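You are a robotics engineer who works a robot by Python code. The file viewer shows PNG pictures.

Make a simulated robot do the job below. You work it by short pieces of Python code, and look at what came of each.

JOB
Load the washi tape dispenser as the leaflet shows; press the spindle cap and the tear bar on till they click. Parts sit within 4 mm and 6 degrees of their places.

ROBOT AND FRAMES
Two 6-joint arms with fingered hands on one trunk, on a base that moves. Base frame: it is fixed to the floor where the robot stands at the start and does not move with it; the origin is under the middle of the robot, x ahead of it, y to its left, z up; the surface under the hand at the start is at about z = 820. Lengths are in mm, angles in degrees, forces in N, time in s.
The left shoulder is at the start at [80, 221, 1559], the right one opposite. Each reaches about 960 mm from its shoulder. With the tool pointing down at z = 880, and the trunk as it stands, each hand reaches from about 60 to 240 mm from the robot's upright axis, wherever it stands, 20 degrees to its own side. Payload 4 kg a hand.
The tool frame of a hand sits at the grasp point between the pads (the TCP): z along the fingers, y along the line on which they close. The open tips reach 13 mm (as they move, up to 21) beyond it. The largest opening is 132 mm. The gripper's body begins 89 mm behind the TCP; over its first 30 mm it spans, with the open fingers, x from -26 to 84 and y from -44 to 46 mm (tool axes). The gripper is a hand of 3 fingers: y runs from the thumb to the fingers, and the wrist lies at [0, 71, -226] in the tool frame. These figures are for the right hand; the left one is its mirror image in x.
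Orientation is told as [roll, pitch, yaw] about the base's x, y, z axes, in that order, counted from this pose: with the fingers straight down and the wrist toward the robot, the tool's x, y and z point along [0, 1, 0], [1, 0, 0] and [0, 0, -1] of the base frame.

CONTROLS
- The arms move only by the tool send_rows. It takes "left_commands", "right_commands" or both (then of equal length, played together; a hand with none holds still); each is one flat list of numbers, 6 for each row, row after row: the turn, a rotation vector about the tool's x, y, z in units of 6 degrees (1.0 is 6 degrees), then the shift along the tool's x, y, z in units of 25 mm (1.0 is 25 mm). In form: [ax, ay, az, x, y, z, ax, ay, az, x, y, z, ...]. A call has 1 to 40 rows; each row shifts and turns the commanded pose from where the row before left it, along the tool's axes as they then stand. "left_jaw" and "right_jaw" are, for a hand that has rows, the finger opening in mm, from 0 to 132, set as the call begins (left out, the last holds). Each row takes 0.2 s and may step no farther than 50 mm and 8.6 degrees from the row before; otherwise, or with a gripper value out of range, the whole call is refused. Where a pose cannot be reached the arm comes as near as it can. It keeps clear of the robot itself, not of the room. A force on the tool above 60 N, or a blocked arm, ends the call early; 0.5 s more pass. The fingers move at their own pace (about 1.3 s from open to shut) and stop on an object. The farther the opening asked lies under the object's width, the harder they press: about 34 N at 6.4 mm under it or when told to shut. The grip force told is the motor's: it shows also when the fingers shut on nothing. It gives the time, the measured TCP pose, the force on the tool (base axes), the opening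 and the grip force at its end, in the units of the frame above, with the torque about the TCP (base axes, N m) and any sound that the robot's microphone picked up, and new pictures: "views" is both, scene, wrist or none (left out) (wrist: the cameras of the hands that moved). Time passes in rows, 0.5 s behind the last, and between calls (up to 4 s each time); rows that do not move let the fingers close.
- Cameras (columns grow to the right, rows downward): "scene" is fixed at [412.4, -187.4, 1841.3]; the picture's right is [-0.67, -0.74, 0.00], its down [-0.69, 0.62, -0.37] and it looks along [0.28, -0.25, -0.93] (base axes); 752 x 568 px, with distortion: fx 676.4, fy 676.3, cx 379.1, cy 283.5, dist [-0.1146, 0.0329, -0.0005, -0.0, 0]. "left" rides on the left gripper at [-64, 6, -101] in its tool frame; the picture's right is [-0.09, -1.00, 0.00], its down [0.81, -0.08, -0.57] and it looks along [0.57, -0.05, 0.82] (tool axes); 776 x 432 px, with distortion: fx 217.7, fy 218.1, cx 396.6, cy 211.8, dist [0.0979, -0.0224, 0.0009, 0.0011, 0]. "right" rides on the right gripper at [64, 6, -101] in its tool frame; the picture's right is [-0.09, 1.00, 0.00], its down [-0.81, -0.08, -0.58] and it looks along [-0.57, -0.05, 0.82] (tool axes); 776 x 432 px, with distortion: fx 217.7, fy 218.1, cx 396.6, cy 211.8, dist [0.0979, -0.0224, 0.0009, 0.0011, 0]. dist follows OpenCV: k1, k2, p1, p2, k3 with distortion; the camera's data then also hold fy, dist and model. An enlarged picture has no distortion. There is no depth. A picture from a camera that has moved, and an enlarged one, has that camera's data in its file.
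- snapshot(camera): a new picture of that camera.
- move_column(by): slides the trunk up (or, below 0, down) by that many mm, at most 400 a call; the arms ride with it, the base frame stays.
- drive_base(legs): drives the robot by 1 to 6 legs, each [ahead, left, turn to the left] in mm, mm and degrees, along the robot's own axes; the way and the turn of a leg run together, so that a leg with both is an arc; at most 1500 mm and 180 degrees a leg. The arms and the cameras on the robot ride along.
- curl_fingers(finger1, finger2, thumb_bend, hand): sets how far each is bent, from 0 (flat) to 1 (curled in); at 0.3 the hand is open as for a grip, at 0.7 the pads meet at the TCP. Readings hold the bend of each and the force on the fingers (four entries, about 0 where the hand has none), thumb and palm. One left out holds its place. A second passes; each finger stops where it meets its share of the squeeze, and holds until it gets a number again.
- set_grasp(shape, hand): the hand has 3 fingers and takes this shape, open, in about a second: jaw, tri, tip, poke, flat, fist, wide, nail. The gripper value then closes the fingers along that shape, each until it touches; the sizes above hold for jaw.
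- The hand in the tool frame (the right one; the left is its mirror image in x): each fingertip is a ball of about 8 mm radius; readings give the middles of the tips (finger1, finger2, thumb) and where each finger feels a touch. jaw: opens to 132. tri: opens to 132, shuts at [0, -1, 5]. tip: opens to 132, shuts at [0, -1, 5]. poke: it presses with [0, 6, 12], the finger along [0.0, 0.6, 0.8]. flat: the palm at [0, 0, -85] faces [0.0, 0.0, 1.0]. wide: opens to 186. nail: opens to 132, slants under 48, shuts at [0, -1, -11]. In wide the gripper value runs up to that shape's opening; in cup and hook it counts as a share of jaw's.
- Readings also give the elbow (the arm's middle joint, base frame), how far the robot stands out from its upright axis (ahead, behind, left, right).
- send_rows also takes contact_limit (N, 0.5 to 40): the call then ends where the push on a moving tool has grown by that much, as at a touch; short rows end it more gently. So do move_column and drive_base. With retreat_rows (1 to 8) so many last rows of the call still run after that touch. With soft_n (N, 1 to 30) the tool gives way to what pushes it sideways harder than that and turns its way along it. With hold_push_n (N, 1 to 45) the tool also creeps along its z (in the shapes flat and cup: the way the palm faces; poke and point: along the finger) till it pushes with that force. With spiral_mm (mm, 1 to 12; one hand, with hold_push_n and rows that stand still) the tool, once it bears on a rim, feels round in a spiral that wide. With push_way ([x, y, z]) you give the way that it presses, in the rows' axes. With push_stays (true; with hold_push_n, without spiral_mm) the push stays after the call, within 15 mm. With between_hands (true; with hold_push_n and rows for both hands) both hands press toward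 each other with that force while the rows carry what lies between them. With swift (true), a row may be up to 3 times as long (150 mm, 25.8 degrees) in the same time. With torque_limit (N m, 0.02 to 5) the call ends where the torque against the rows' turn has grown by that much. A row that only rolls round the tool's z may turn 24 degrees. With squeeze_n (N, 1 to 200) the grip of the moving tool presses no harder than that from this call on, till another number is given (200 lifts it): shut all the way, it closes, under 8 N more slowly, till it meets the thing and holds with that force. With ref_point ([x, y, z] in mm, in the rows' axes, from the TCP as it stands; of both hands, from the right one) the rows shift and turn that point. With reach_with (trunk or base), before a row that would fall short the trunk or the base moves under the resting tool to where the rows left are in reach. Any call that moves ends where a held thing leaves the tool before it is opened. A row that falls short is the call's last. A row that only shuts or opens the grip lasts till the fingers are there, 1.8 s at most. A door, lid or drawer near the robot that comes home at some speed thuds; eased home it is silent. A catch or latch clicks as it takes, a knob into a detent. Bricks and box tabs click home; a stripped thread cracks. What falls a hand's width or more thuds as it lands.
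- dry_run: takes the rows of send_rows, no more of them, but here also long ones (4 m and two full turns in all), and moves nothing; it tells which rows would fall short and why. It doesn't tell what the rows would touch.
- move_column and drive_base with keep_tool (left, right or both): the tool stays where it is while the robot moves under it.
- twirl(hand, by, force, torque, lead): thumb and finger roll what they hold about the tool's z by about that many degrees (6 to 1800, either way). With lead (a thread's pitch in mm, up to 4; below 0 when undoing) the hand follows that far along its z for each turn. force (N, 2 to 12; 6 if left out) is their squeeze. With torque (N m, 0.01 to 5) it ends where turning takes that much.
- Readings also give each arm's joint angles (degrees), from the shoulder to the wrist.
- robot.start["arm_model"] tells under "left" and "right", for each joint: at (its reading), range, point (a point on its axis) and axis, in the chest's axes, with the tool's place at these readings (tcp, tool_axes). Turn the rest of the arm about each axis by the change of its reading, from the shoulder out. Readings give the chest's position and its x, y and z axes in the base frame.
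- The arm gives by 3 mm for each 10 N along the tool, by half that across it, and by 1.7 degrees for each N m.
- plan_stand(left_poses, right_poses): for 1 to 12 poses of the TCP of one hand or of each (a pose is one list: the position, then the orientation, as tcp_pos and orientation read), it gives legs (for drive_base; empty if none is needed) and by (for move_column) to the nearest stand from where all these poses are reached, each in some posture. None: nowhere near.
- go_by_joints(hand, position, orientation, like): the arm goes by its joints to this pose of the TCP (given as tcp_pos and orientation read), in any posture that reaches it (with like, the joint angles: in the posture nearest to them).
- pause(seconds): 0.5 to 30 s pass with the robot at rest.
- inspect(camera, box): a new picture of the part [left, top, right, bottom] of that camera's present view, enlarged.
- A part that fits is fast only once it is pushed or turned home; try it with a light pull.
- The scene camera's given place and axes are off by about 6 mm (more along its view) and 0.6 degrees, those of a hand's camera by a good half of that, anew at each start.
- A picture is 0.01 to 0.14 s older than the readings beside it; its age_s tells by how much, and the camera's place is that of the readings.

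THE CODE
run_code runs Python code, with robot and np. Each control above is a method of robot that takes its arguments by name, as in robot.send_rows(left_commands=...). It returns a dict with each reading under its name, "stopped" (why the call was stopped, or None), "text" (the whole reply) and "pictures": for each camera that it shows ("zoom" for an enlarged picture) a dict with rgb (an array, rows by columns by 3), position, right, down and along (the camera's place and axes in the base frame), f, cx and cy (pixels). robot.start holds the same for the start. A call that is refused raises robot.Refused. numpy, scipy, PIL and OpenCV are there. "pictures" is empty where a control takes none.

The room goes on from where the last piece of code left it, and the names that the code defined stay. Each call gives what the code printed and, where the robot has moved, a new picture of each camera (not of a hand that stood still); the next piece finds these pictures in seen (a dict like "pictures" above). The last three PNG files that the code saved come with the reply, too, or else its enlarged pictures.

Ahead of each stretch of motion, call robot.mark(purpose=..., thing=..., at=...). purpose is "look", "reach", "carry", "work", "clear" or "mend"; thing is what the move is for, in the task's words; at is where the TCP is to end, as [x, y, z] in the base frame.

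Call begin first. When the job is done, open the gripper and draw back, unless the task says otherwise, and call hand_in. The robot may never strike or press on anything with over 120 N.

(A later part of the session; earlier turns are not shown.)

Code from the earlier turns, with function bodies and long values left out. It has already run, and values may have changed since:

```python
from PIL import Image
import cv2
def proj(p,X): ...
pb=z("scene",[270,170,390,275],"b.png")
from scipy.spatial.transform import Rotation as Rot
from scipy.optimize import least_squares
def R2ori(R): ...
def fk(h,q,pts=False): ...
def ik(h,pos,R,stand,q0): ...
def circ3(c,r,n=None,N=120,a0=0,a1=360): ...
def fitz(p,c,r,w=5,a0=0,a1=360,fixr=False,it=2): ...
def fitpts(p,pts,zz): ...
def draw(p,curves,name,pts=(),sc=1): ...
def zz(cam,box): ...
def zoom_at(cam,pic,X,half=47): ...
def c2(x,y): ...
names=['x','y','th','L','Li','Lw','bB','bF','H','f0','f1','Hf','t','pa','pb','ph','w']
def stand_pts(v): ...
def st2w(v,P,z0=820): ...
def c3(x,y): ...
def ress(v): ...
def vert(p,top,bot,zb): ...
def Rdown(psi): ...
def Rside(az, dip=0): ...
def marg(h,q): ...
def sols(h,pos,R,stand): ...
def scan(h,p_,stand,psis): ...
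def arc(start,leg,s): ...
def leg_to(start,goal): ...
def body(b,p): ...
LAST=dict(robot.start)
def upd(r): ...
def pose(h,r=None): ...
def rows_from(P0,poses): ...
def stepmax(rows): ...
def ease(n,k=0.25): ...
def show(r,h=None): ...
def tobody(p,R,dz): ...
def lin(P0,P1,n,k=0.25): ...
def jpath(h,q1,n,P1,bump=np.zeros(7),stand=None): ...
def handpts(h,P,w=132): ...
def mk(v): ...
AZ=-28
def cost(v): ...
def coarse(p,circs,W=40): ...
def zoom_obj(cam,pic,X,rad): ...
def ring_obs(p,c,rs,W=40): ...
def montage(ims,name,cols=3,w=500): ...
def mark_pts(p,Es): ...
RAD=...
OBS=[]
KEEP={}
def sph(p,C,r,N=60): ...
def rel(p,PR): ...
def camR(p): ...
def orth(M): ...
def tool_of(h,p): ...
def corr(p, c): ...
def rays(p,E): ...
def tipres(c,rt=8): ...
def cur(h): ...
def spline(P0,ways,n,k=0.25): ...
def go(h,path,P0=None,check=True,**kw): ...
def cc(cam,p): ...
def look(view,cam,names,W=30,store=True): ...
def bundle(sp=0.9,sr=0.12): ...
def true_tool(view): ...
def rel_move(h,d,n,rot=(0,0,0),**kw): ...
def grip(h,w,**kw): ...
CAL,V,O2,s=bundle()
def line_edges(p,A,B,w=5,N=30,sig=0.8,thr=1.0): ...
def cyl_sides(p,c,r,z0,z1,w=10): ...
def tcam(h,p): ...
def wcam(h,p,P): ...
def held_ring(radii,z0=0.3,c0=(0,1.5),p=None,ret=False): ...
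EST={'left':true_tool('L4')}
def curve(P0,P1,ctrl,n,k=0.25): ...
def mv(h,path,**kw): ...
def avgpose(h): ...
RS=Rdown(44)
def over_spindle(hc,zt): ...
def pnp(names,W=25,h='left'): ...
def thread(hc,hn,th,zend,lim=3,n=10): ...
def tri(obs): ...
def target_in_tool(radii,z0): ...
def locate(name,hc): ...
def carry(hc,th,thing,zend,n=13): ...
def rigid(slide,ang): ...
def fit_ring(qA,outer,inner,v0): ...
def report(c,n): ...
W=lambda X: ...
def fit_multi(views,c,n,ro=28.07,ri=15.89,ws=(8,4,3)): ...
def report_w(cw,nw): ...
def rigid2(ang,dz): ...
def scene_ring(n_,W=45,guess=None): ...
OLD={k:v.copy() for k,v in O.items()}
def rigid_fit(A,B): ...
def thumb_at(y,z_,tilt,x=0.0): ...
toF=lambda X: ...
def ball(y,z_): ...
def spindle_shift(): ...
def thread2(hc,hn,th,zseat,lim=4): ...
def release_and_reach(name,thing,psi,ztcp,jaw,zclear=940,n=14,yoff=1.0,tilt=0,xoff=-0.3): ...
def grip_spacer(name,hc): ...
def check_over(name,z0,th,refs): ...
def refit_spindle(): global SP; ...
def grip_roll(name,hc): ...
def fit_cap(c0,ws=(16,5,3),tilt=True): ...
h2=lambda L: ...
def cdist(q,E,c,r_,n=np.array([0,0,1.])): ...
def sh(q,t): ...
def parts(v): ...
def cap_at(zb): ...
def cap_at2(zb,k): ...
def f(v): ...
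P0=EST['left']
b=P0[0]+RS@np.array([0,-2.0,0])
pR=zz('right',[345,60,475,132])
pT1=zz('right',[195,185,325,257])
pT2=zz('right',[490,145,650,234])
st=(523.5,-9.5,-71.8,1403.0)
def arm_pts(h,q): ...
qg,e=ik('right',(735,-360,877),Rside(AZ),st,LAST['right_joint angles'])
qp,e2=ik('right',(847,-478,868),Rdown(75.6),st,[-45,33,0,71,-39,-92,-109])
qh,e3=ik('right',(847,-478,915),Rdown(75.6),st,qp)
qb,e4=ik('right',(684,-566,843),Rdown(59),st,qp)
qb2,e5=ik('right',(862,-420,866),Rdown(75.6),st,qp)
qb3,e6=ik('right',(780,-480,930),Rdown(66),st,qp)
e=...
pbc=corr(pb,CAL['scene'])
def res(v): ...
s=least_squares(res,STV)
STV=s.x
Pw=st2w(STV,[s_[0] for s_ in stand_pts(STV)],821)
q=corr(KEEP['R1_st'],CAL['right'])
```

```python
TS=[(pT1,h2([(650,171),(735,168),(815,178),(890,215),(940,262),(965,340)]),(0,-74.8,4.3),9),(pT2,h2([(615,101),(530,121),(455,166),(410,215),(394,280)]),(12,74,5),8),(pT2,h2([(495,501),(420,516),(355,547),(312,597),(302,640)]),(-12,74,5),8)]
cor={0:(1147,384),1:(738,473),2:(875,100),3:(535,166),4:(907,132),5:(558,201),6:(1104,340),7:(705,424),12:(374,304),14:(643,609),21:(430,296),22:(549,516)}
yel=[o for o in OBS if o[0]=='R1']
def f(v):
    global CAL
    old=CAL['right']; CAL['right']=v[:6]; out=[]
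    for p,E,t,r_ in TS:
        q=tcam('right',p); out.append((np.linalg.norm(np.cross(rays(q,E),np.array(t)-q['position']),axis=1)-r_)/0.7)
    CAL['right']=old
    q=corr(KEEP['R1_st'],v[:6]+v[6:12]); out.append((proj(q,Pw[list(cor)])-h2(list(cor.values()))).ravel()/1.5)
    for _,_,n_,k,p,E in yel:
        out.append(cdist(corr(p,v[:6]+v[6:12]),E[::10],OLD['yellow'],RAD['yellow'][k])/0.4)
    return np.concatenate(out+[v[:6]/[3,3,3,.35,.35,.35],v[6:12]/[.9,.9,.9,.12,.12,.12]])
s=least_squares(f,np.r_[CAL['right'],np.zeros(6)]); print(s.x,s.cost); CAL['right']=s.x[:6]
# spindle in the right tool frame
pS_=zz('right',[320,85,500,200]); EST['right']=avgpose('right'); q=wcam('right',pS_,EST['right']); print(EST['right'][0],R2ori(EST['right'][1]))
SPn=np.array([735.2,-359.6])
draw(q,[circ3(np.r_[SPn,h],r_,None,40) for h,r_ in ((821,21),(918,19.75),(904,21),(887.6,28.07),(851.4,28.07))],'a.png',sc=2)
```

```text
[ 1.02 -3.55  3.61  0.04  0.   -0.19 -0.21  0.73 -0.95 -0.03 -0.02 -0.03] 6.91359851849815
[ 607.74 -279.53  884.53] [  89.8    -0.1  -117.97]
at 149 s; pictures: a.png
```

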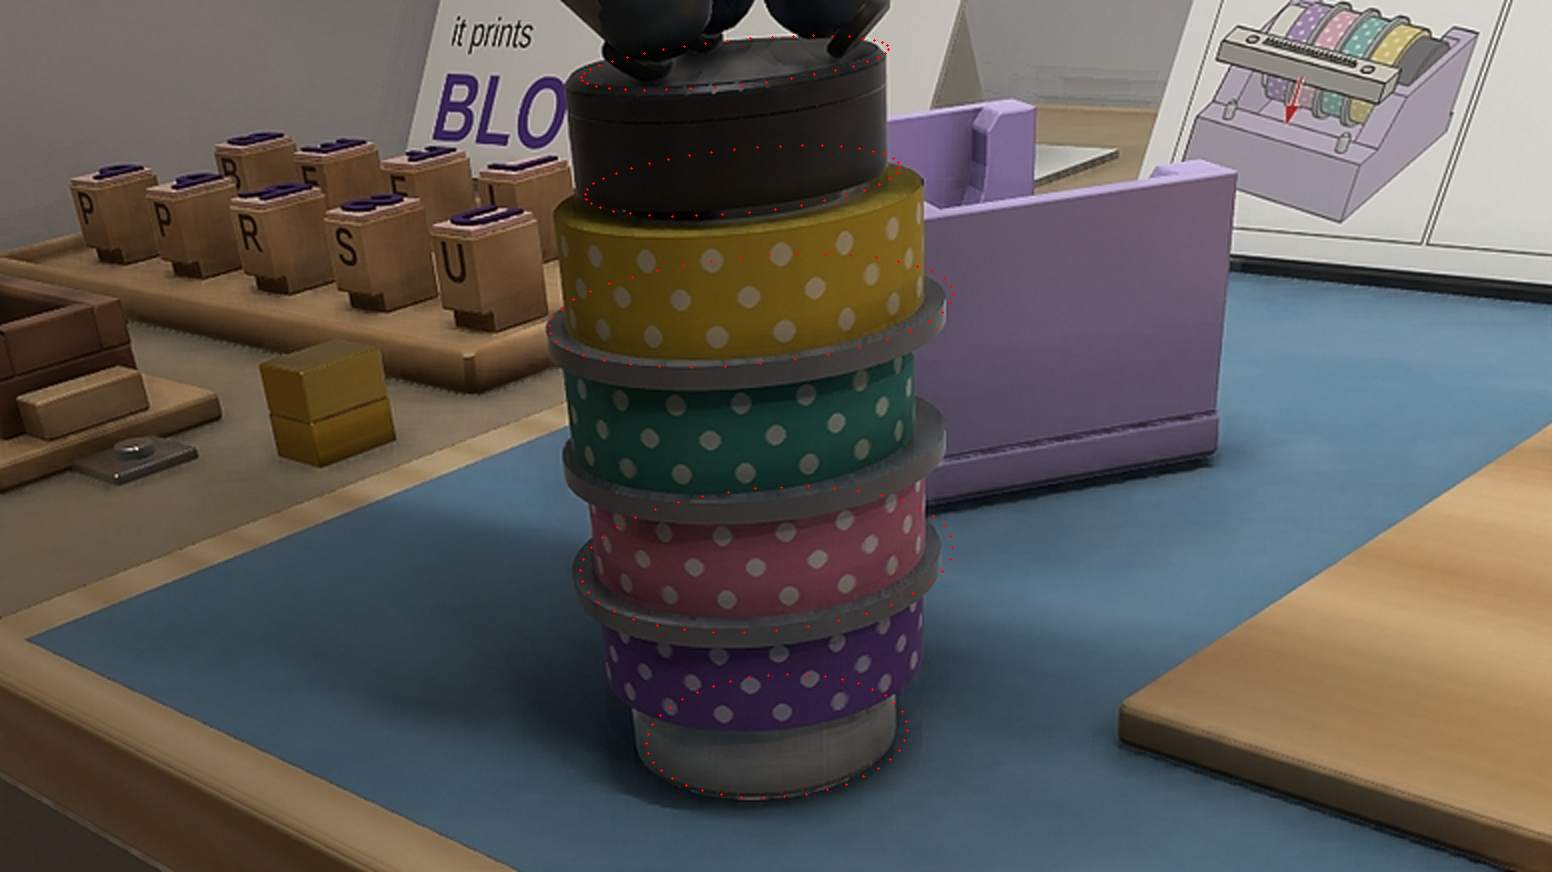

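```python
EST['right']=(EST['right'][0]-1.7*np.array([0.485,0.875,0]),EST['right'][1]); EST['left']=avgpose('left')
def mv2(pl,pr_,**kw):
    rl=rows_from(EST['left'],pl); rr=rows_from(EST['right'],pr_); print(stepmax(rl),stepmax(rr))
    t=robot.dry_run(left_commands=rl,right_commands=rr)['text']
    if not t.startswith('every'): raise RuntimeError(t)
    r=upd(robot.send_rows(left_commands=rl,right_commands=rr,**kw)); show(r)
    for h,p in (('left',pl),('right',pr_)): EST[h]=p[-1] if not r['stopped'] else avgpose(h)
    return r
n=16; P0=EST['left']; PK=(np.array([1060,-300,960.]),Rdown(80))
pl=[(P0[0]+[0,0,4],P0[1]),(P0[0]+[0,0,13],P0[1])]; pl+=curve(pl[-1],PK,[pl[-1][0]+[0,0,25],np.array([900,-335,965.])],n-2)
RG=Rside(AZ); G=np.r_[SPn,877.1]-RG@np.array([0,0.5,3.5]); P0=EST['right']
pr_=[P0]*3+curve(P0,(G,RG),[G-RG[:,2]*70],n-3,k=0.35)
robot.mark(purpose='reach',thing='loaded spindle',at=[float(x) for x in G])
r=mv2(pl,pr_,right_jaw=76,left_jaw=60)
pG=zz('right',[280,95,520,290]); q=wcam('right',pG,EST['right'])
draw(q,[circ3(np.r_[SPn,h],r_,None,50) for h,r_ in ((821,21),(918,19.75),(904,21),(887.6,28.07),(851.4,28.07))],'a.png',sc=2)
```

```text
(np.float64(3.9447834097196406), np.float64(29.265382309405375)) (np.float64(0.028442402484104685), np.float64(15.15261977485998))
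stopped: None t 154.1
left [1060.4, -298.2, 959.0] [-0.2, -0.1, 79.9] F [0.1, -0.4, -0.1] T [0.02, 0.02, 0.01] w 59.9 g 0.0 
   tips [[-11.6, 38.5, 5.5], [12.1, 37.4, 4.9], [0.5, -38.7, 2.9]] ff [0.0, 0.1, 0.1, 0.1, 0.0, 0.0] q [37.5, 4.8, 0.0, 117.9, 36.5, -100.9, 128.4]
right [731.9, -356.7, 876.8] [89.8, -0.2, -118.0] F [0.3, 0.3, -0.4] T [0.02, -0.01, -0.02] w 75.9 g 0.0 
   tips [[11.8, 46.3, 5.4], [-11.1, 46.3, 5.6], [0.1, -47.1, 3.0]] ff [0.0, 0.1, 0.0, 0.0, 0.0, 0.0] q [-26.9, -18.0, 0.0, 87.3, 102.9, -59.2, -24.2]
  | left joints allow a turn about the tool's z of: [20.0, -40.0]
  | right joints allow a turn about the tool's z of: [70.0, -250.0]
  | robot x, y, heading: [525.1, -9.7, -72.0]
  | chest position: [523.9, -9.5, 1402.1]
at 154 s; pictures: scene, right, left, a.png
```

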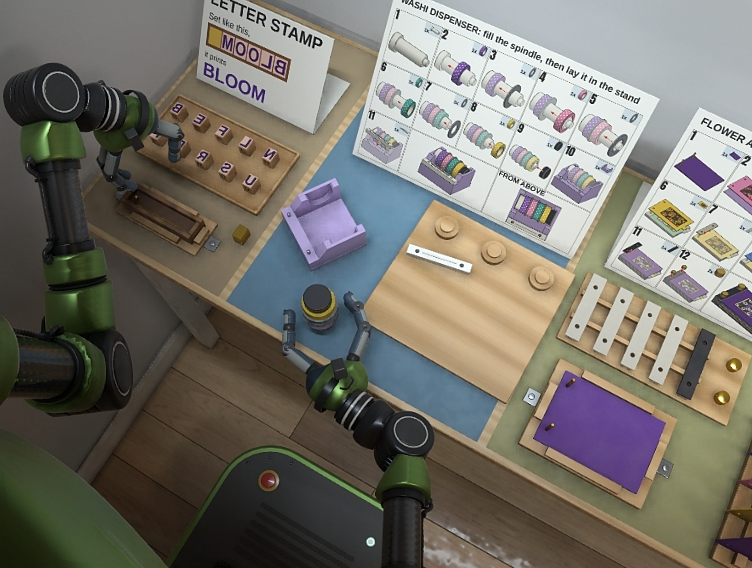

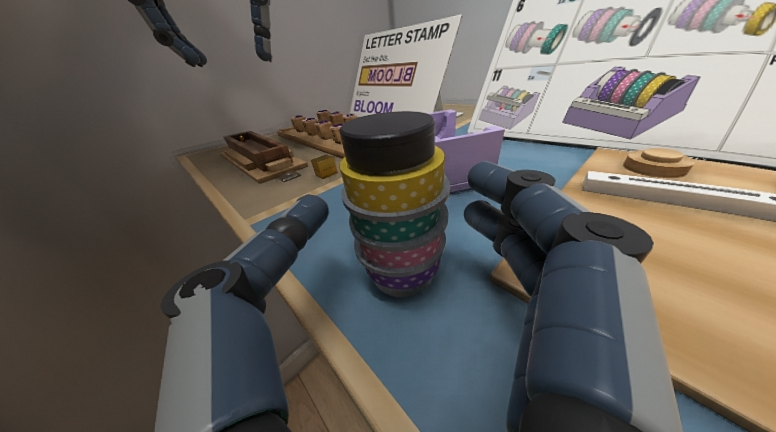

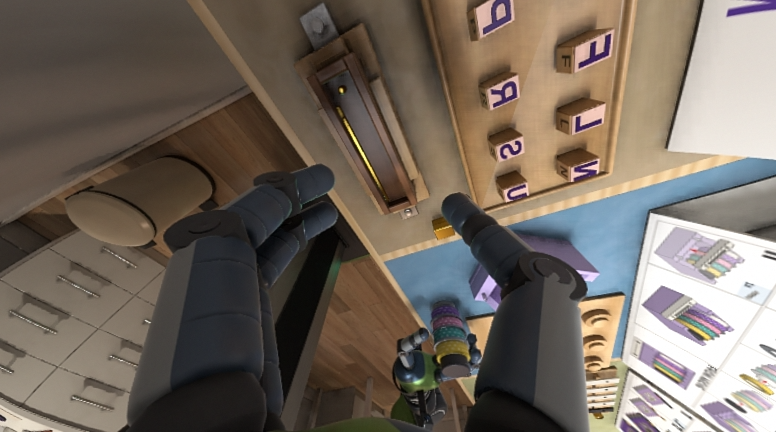

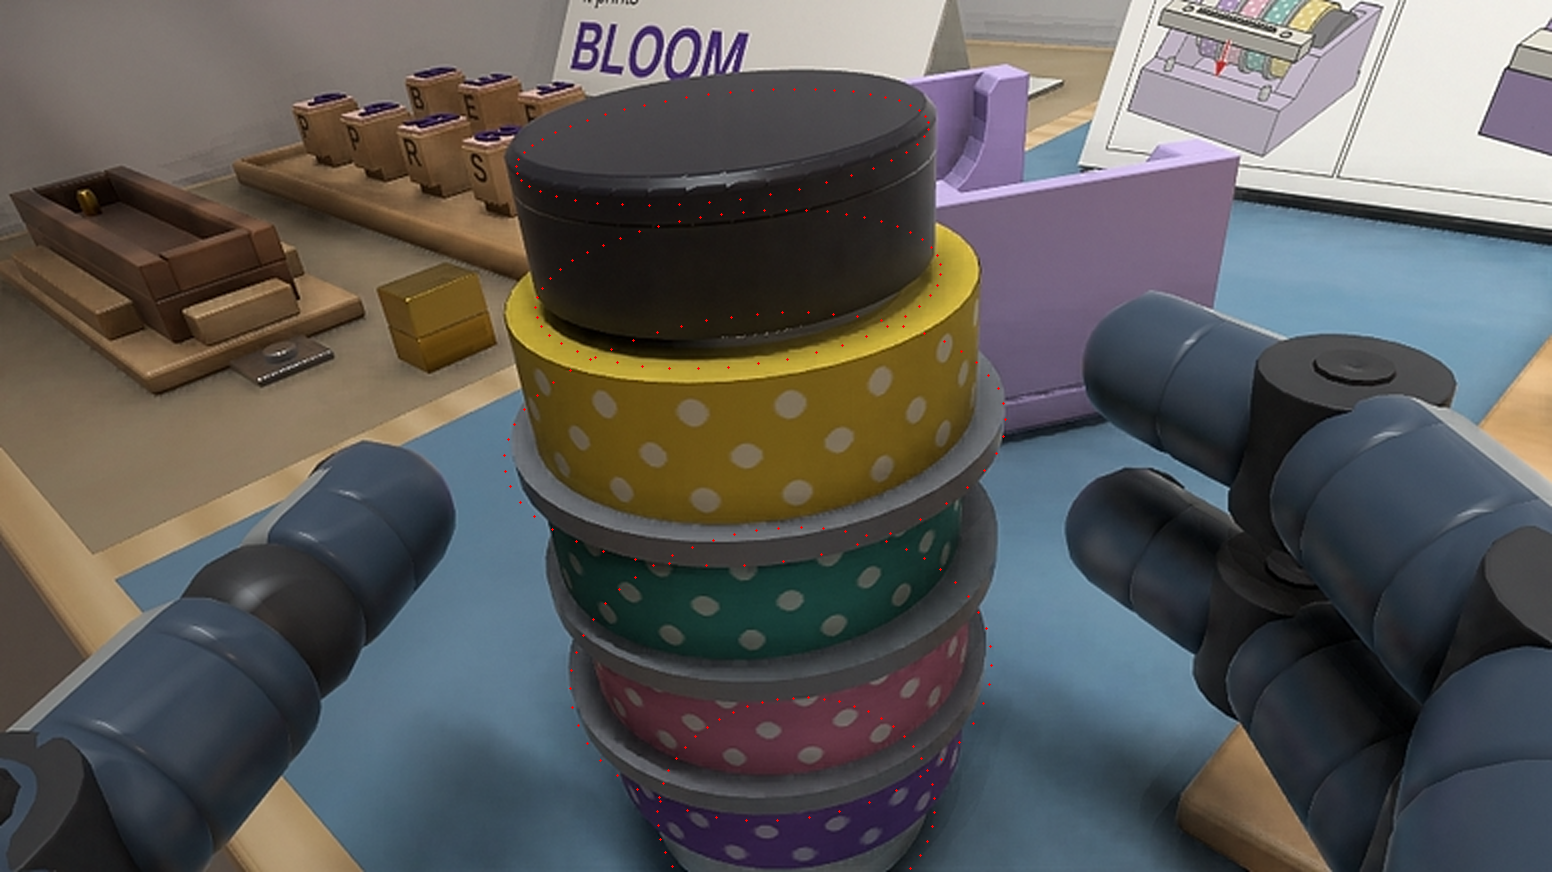

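```python
pR=robot.snapshot(camera='right')['pictures']['right']
Image.fromarray(cv2.resize(pR['rgb'],None,fx=2,fy=2,interpolation=cv2.INTER_CUBIC)).save('a.png')
pS=robot.snapshot(camera='scene')['pictures']['scene']
Image.fromarray(cv2.resize(pS['rgb'],None,fx=2,fy=2,interpolation=cv2.INTER_CUBIC)).save('b.png')
print(LAST['text'])
```

```text
time: 154.1
left_tcp_pos: [1060.4, -298.2, 959.0]
left_orientation: [-0.2, -0.1, 79.9]
left_force: [0.1, -0.4, -0.1]
left_torque: [0.02, 0.02, 0.01]
left_width: 59.9
left_gripper_force: 0.0
left_shape: jaw
left_bend: [0.52, 0.52, 0.52]
left_finger forces: [0.0, 0.1, 0.1, 0.1, 0.0, 0.0]
left_fingertips: [[-11.6, 38.5, 5.5], [12.1, 37.4, 4.9], [0.5, -38.7, 2.9]]
left_joint angles: [37.5, 4.8, 0.0, 117.9, 36.5, -100.9, 128.4]
left_elbow: [816.4, -53.9, 1032.4]
right_tcp_pos: [731.9, -356.7, 876.8]
right_orientation: [89.8, -0.2, -118.0]
right_force: [0.3, 0.3, -0.4]
right_torque: [0.02, -0.01, -0.02]
right_width: 75.9
right_gripper_force: 0.0
right_shape: jaw
right_bend: [0.47, 0.47, 0.47]
right_finger forces: [0.0, 0.1, 0.0, 0.0, 0.0, 0.0]
right_fingertips: [[11.8, 46.3, 5.4], [-11.1, 46.3, 5.6], [0.1, -47.1, 3.0]]
right_joint angles: [-26.9, -18.0, 0.0, 87.3, 102.9, -59.2, -24.2]
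right_elbow: [280.3, -95.4, 1035.8]
left joints allow a turn about the tool's z of: [20.0, -40.0]
right joints allow a turn about the tool's z of: [70.0, -250.0]
trunk travel left (down, up): [-656.0, 184.0]
robot x, y, heading: [525.1, -9.7, -72.0]
stands out: [513.0, 290.0, 513.0, 328.0]
chest position: [523.9, -9.5, 1402.1]
chest axes: [[0.313, -0.9497, -0.0012], [0.9497, 0.313, -0.0005], [0.0009, -0.0009, 1.0]]
at 154 s; pictures: a.png, b.png
```

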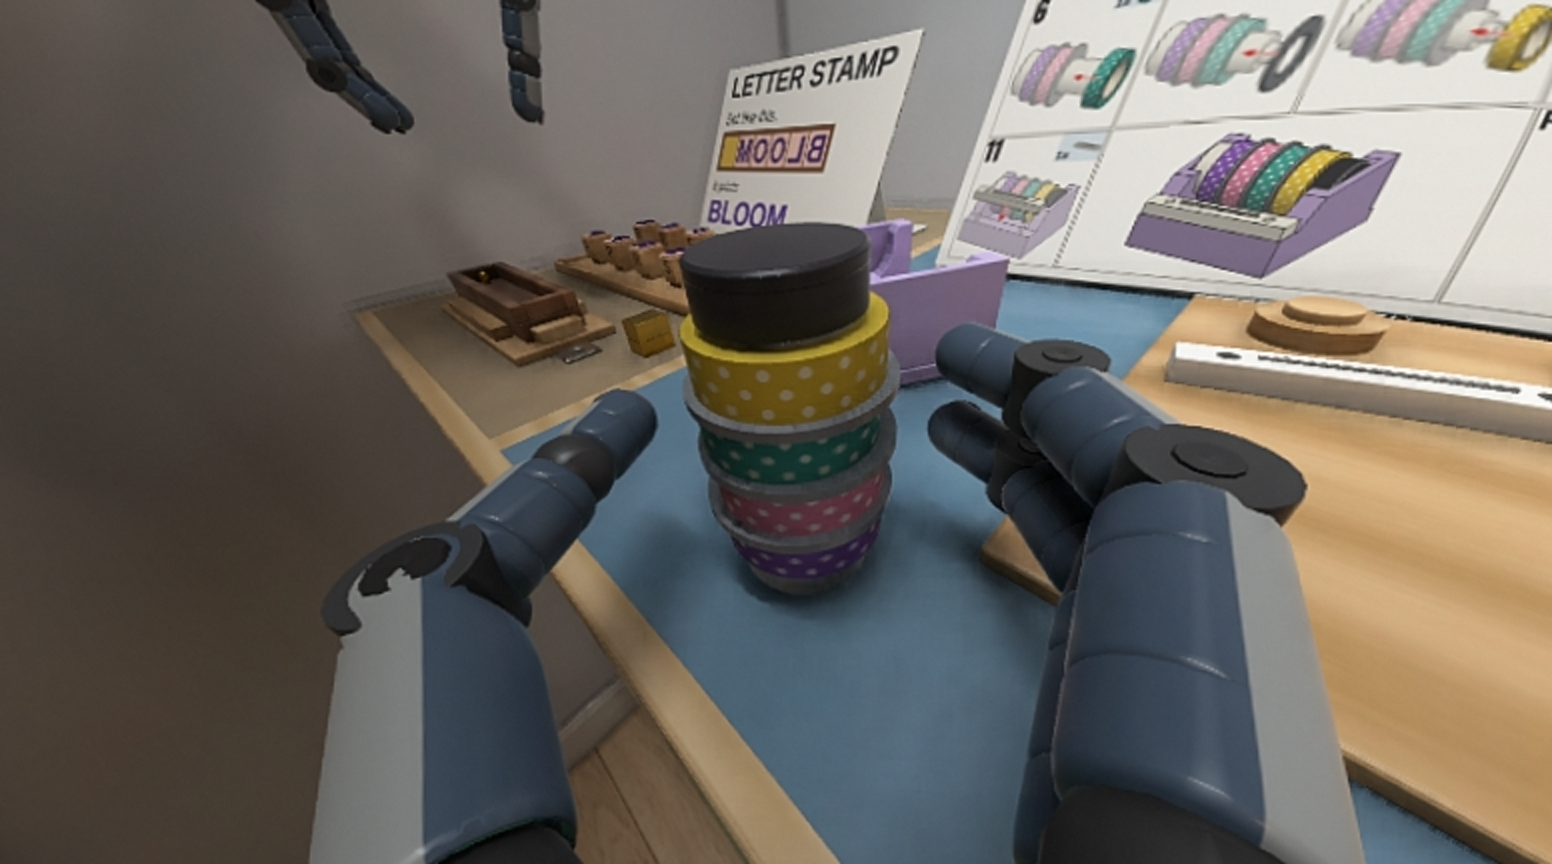

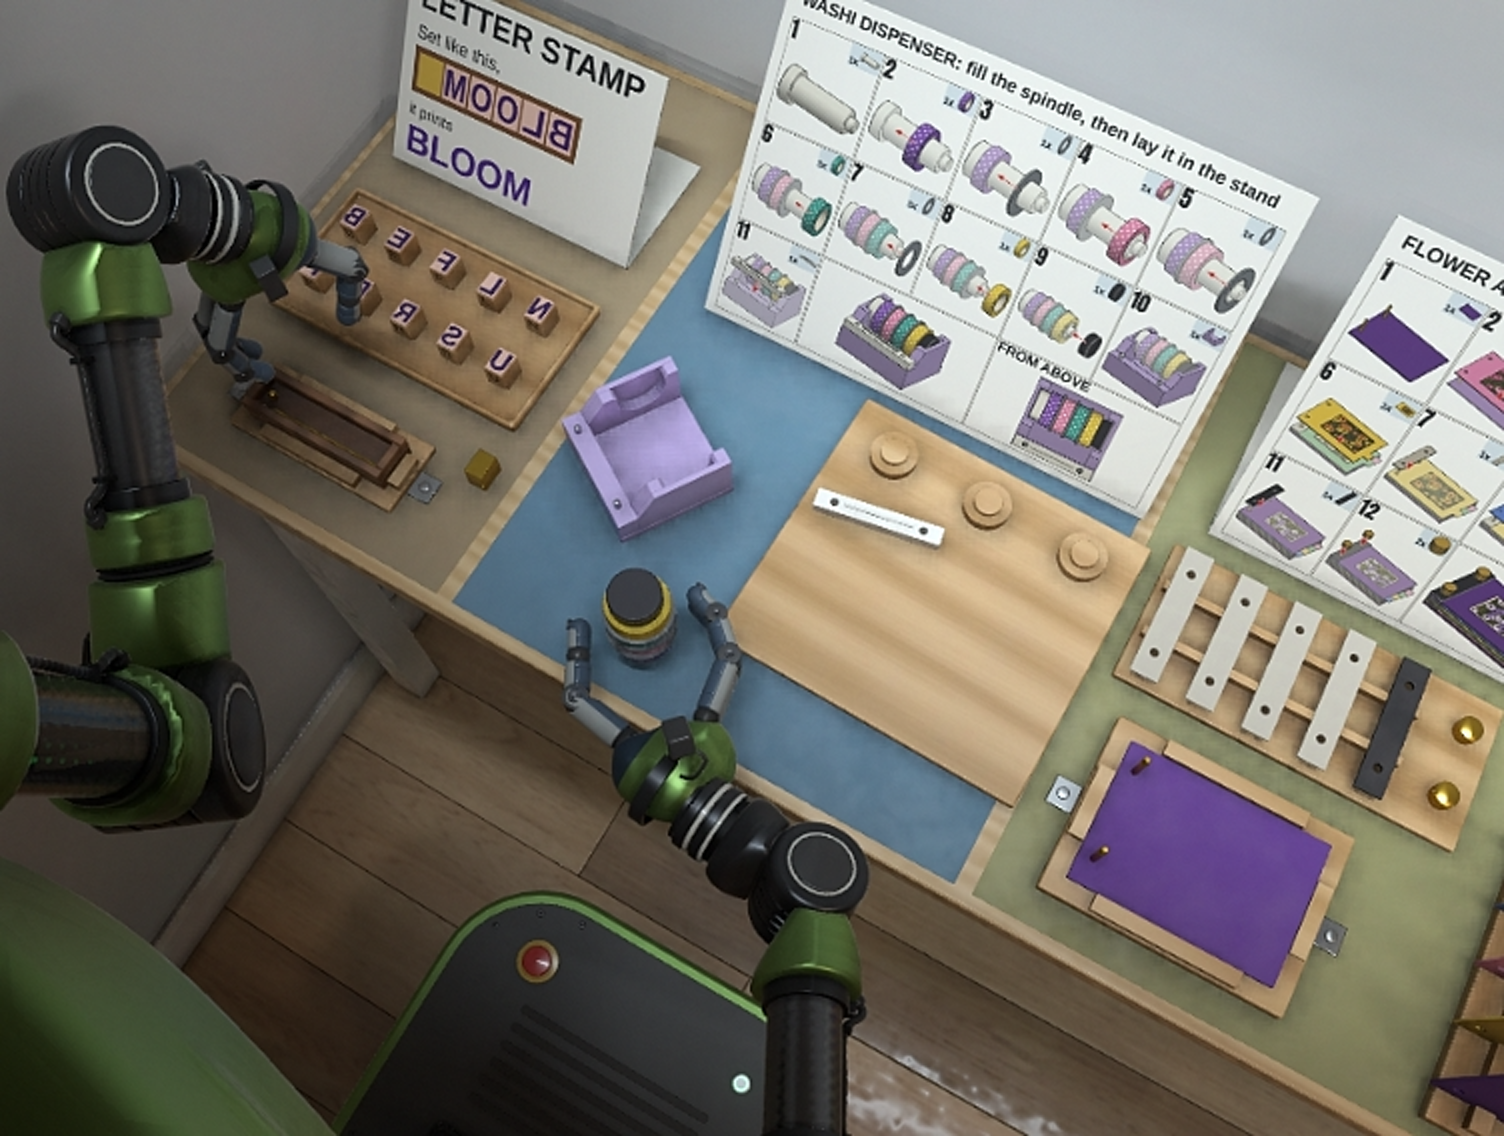

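```python
zA=zz('right',[310,90,490,310]); print(zA['rgb'].shape)
q=tcam('right',zA)
```

```text
(436, 776, 3)
at 154 s; pictures: 432_zoom.png
```

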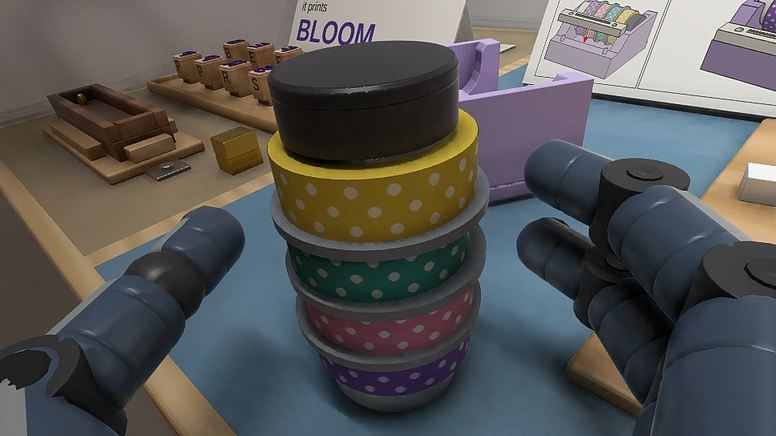

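```python
from scipy.optimize import least_squares
zB=zz('right',[350,100,450,190]); qB=tcam('right',zB)
ex=np.array([1.,0,0])
def stackcurves(y,z,x0,ty=0,tz=0):
    n=np.array([1,ty,tz]); n/=np.linalg.norm(n); c=np.array([x0,y,z])
    L=[(918,21),(917,21),(903.5,21),(902.5,24.84),(887.6,28.07),(884.6,28.07),(869.5,28.07),(866.5,28.07),(851.4,28.07),(848.4,28.07),(821,21)]
    return [circ3(c+n*(h-877.1),r,n,120) for h,r in L]
draw(qB,stackcurves(0,5,1)[:6],'a.png',sc=2)
draw(q,stackcurves(0,5,1),'b.png',sc=2)
```

```text
Traceback (most recent call last):
  File "code89", line 9, in <module>
    draw(qB,stackcurves(0,5,1)[:6],'a.png',sc=2)
            ~~~~~~~~~~~^^^^^^^
  File "code89", line 6, in stackcurves
    n=np.array([1,ty,tz]); n/=np.linalg.norm(n); c=np.array([x0,y,z])
                           ^^^^^^^^^^^^^^^^^^^^
numpy._core._exceptions._UFuncOutputCastingError: Cannot cast ufunc 'divide' output from dtype('float64') to dtype('int64') with casting rule 'same_kind'
at 154 s; pictures: 433_zoom.png
```

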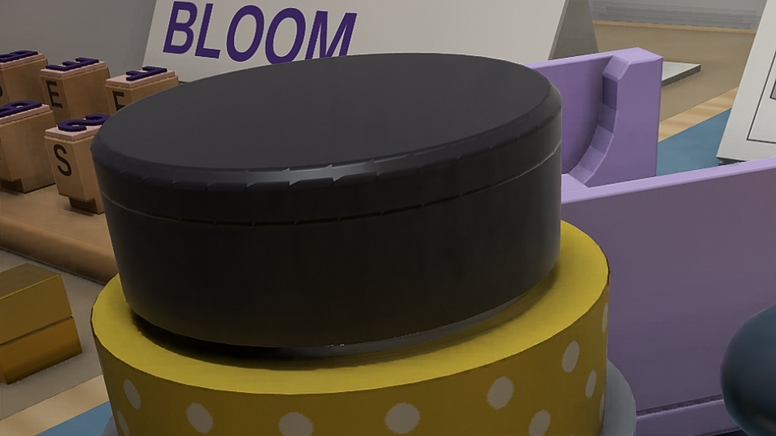

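```python
def stackcurves(y,z,x0,ty=0.,tz=0.):
    n=np.array([1.,ty,tz]); n/=np.linalg.norm(n); c=np.array([x0,y,z],float)
    L=[(918,20.2),(917.2,21),(904.2,21),(902.5,24.84),(887.6,28.07),(884.6,28.07),(869.5,28.07),(866.5,28.07),(851.4,28.07),(848.4,28.07),(821,21)]
    return [circ3(c+n*(h-877.1),r,n,120) for h,r in L]
draw(qB,stackcurves(0,5,1)[:6],'a.png',sc=2)
draw(q,stackcurves(0,5,1),'b.png',sc=2)
```

```text
at 154 s; pictures: a.png, b.png
```

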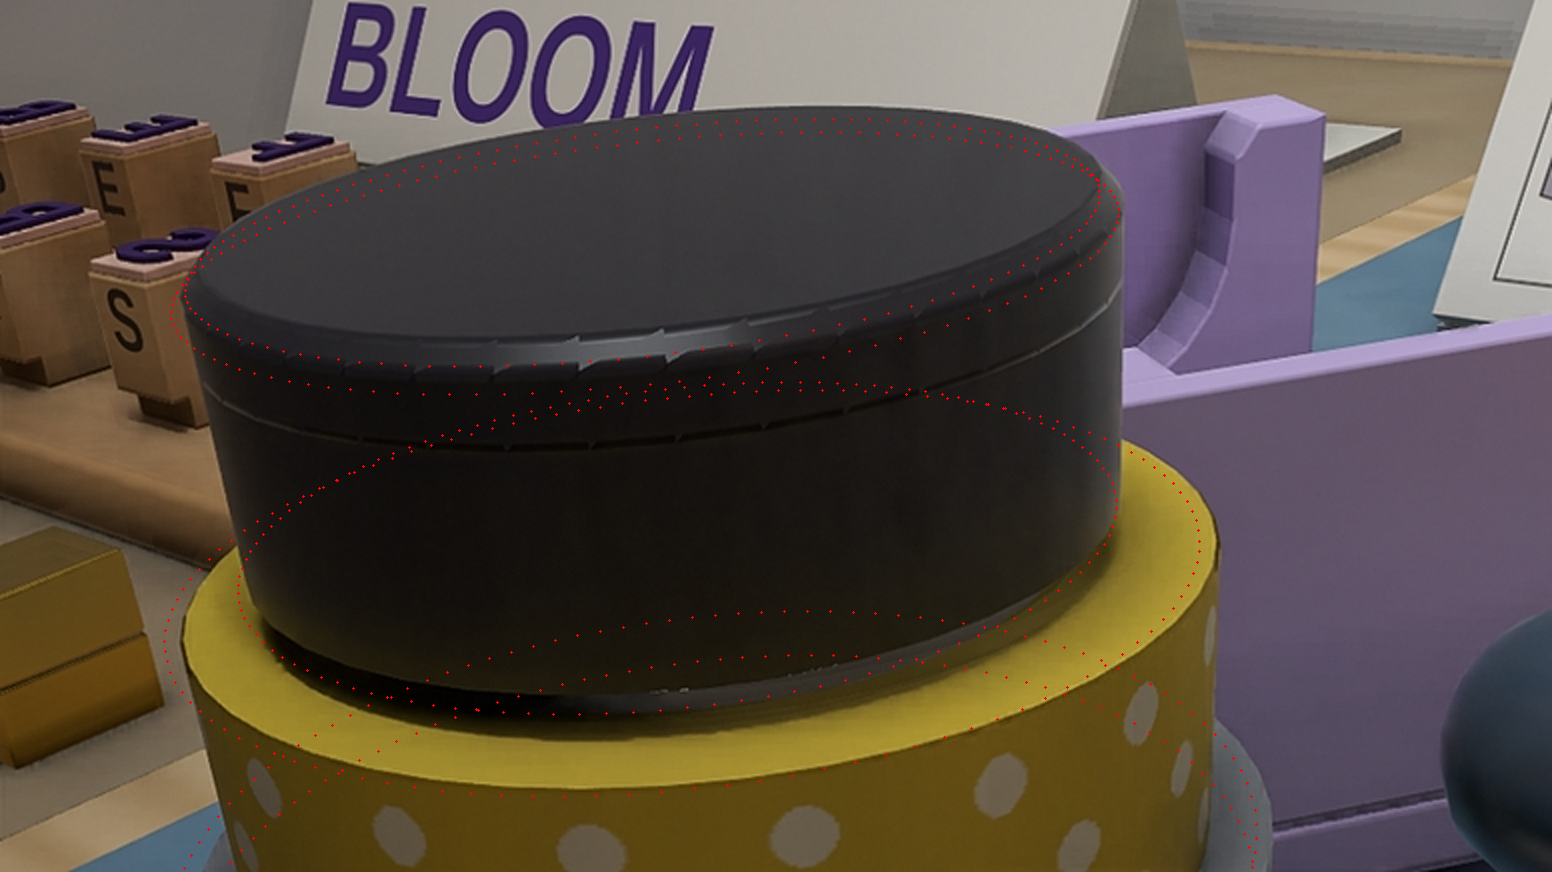

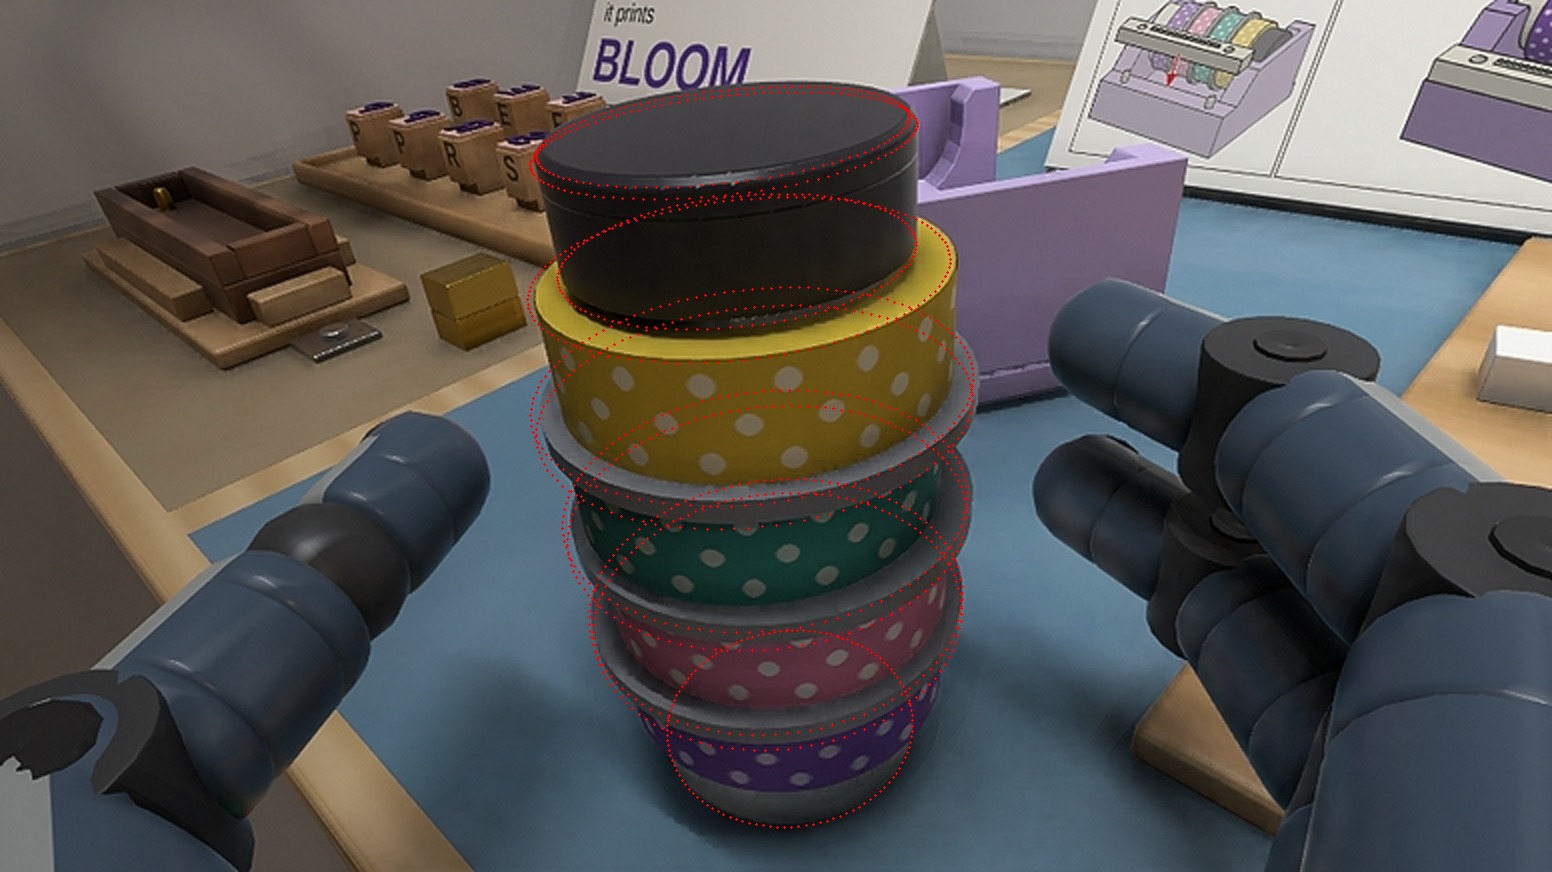

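```python
P0=EST['right']; P1=(P0[0]+P0[1]@np.array([1.2,1.6,2.6]),P0[1])
robot.mark(purpose='reach',thing='loaded spindle',at=[float(x) for x in P1[0]])
r=mv('right',lin(P0,P1,2),jaw=63)
r=grip('right',40,squeeze_n=12)
zA=zz('right',[310,90,490,310]); q=tcam('right',zA)
draw(q,stackcurves(-1.5,3.5,0),'b.png',sc=2)
```

```text
stopped: None t 155.0
right [734.0, -361.3, 876.3] [89.7, -0.2, -118.0] F [-0.1, 0.1, -0.2] T [-0.05, 0.02, -0.02] w 60.0 g 0.1 
   tips [[12.3, 38.2, 5.4], [-11.2, 37.8, 5.6], [-0.4, -39.4, 4.1]] ff [0.1, 0.1, 0.1, 0.0, 0.0, 0.0] q [-26.8, -17.6, 0.0, 87.0, 102.6, -59.2, -23.9]
  | right joints allow a turn about the tool's z of: [70.0, -250.0]
  | robot x, y, heading: [525.1, -9.7, -72.0]
  | chest position: [524.0, -9.5, 1402.1]
stopped: None t 156.3
right [734.3, -361.3, 876.7] [89.8, -0.2, -118.0] F [1.3, -0.1, 0.2] T [0.02, 0.0, 0.01] w 41.8 g 11.0 
   tips [[12.1, 29.2, 4.8], [-11.4, 30.5, 4.8], [0.0, -27.3, 3.2]] ff [4.6, 4.8, 0.0, 0.0, 9.4, 0.1] q [-26.9, -17.6, 0.0, 87.1, 102.7, -59.2, -23.9]
  | right joints allow a turn about the tool's z of: [70.0, -250.0]
  | robot x, y, heading: [525.1, -9.7, -72.0]
  | chest position: [524.2, -9.4, 1402.1]
at 156 s; pictures: scene, right, b.png
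```

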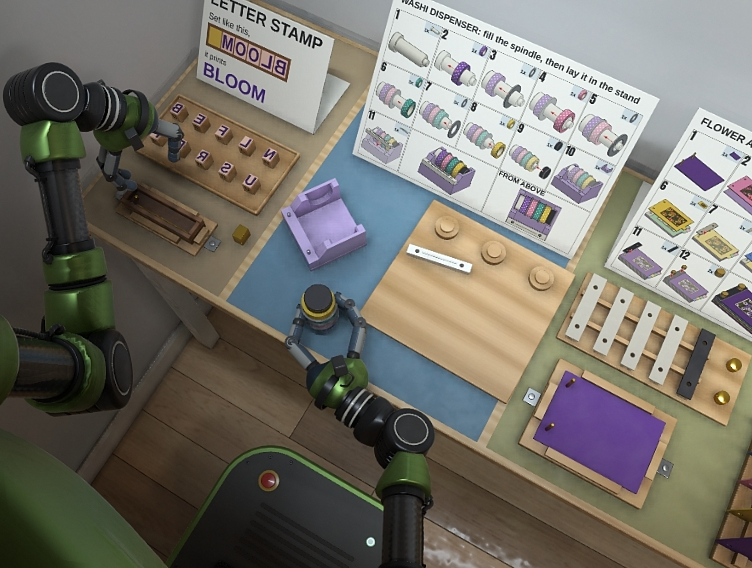

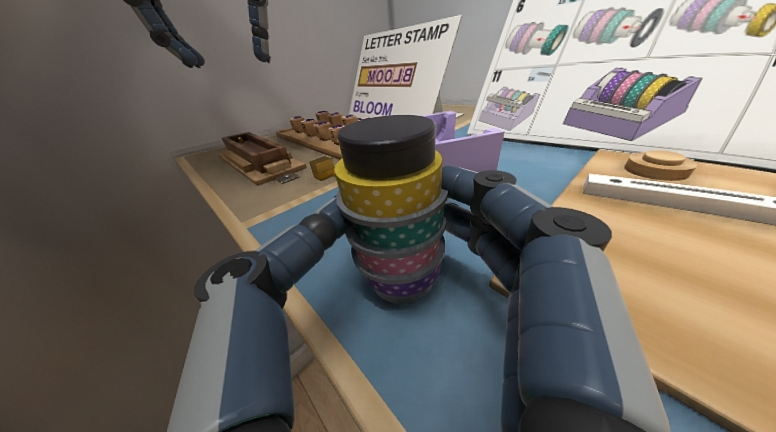

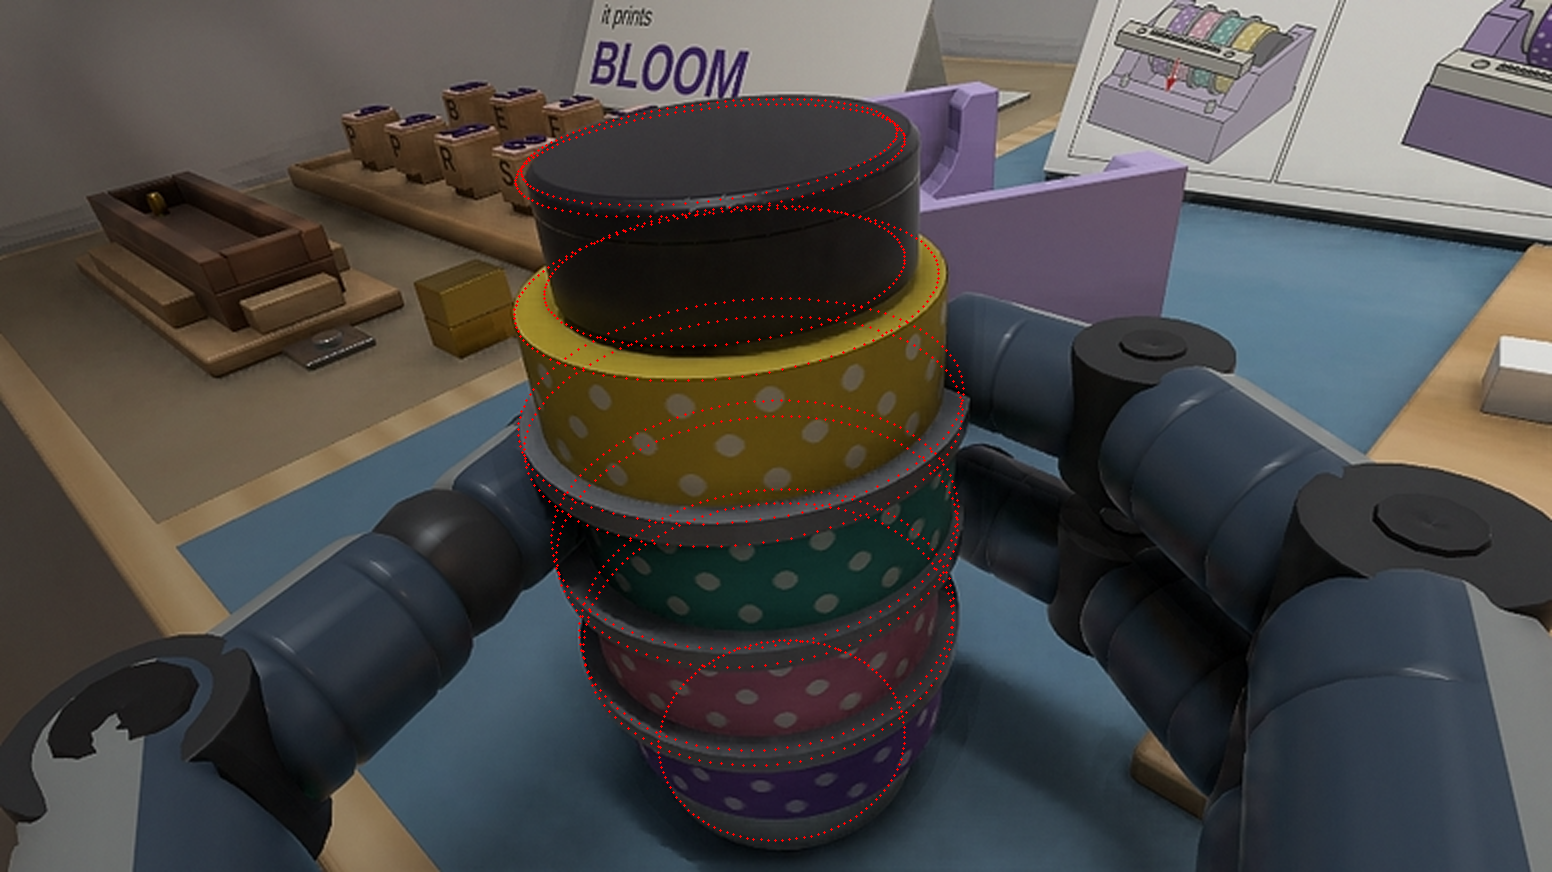

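```python
th=np.radians(STV[2]); av=np.array([np.cos(th),np.sin(th),0]); bv=np.array([np.sin(th),-np.cos(th),0]); SC=np.array([STV[0],STV[1],821.])
RD=Rdown(STV[2]-90)
Ph=(SC+av*7.6+bv*0.5+np.array([0,0,100.]),RD)
q1=np.array([-46,34,0,67,-39,-91,-106.])
path=jpath('right',q1,28,Ph,stand=st)
for P in path:
    pts=np.vstack(stackcurves(-0.5,3.,0)); W=P[0]+pts@P[1].T
    print(np.round(P[0]),np.round(P[1][:,0],2),np.round(P[1][:,2],2),'zmin',round(W[:,2].min()))
```

```text
[ 738. -360.  877.] [0.01 0.03 1.  ] [ 0.89 -0.45  0.01] zmin 821
[ 745. -357.  879.] [0.02 0.09 1.  ] [ 0.9  -0.43  0.02] zmin 821
[ 754. -353.  880.] [0.03 0.16 0.99] [ 0.92 -0.39  0.04] zmin 821
[ 764. -348.  881.] [0.04 0.26 0.97] [ 0.94 -0.34  0.05] zmin 821
[ 777. -341.  881.] [0.04 0.37 0.93] [ 0.96 -0.27  0.07] zmin 821
[ 790. -333.  881.] [0.03 0.49 0.87] [ 0.98 -0.19  0.08] zmin 821
[ 804. -325.  878.] [0.   0.61 0.79] [ 0.99 -0.1   0.07] zmin 821
[ 815. -318.  875.] [-0.04  0.71  0.7 ] [ 1.   -0.    0.05] zmin 820
[ 825. -311.  870.] [-0.09  0.79  0.61] [1.   0.09 0.02] zmin 819
[ 834. -306.  864.] [-0.14  0.85  0.5 ] [ 0.98  0.18 -0.02] zmin 817
[ 841. -303.  858.] [-0.21  0.89  0.39] [ 0.96  0.26 -0.08] zmin 816
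[ 847. -302.  851.] [-0.28  0.92  0.29] [ 0.93  0.33 -0.14] zmin 814
[ 851. -303.  844.] [-0.36  0.92  0.19] [ 0.89  0.39 -0.22] zmin 810
[ 854. -306.  838.] [-0.43  0.9   0.1 ] [ 0.85  0.44 -0.3 ] zmin 806
[ 856. -312.  833.] [-0.51  0.86  0.01] [ 0.79  0.47 -0.39] zmin 802
[ 857. -321.  828.] [-0.58  0.81 -0.05] [ 0.73  0.49 -0.48] zmin 798
[ 857. -331.  826.] [-0.65  0.75 -0.11] [ 0.66  0.49 -0.57] zmin 795
[ 856. -345.  826.] [-0.71  0.69 -0.15] [ 0.59  0.47 -0.65] zmin 794
[ 855. -359.  828.] [-0.77  0.61 -0.17] [ 0.52  0.44 -0.73] zmin 796
[ 854. -376.  834.] [-0.82  0.54 -0.18] [ 0.44  0.4  -0.8 ] zmin 801
[ 852. -394.  842.] [-0.87  0.47 -0.17] [ 0.36  0.34 -0.87] zmin 810
[ 849. -412.  854.] [-0.9   0.4  -0.15] [ 0.28  0.28 -0.92] zmin 821
[ 847. -430.  868.] [-0.93  0.35 -0.12] [ 0.2   0.21 -0.96] zmin 836
[ 845. -444.  882.] [-0.95  0.31 -0.09] [ 0.14  0.14 -0.98] zmin 850
[ 843. -456.  895.] [-0.96  0.28 -0.06] [ 0.09  0.09 -0.99] zmin 864
[ 842. -465.  907.] [-0.97  0.26 -0.03] [ 0.05  0.05 -1.  ] zmin 875
[ 841. -471.  915.] [-0.97  0.25 -0.01] [ 0.02  0.02 -1.  ] zmin 884
[ 840. -475.  921.] [-0.97  0.24  0.  ] [ 0.  0. -1.] zmin 890
at 156 s; pictures: none, as the robot has not moved
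```

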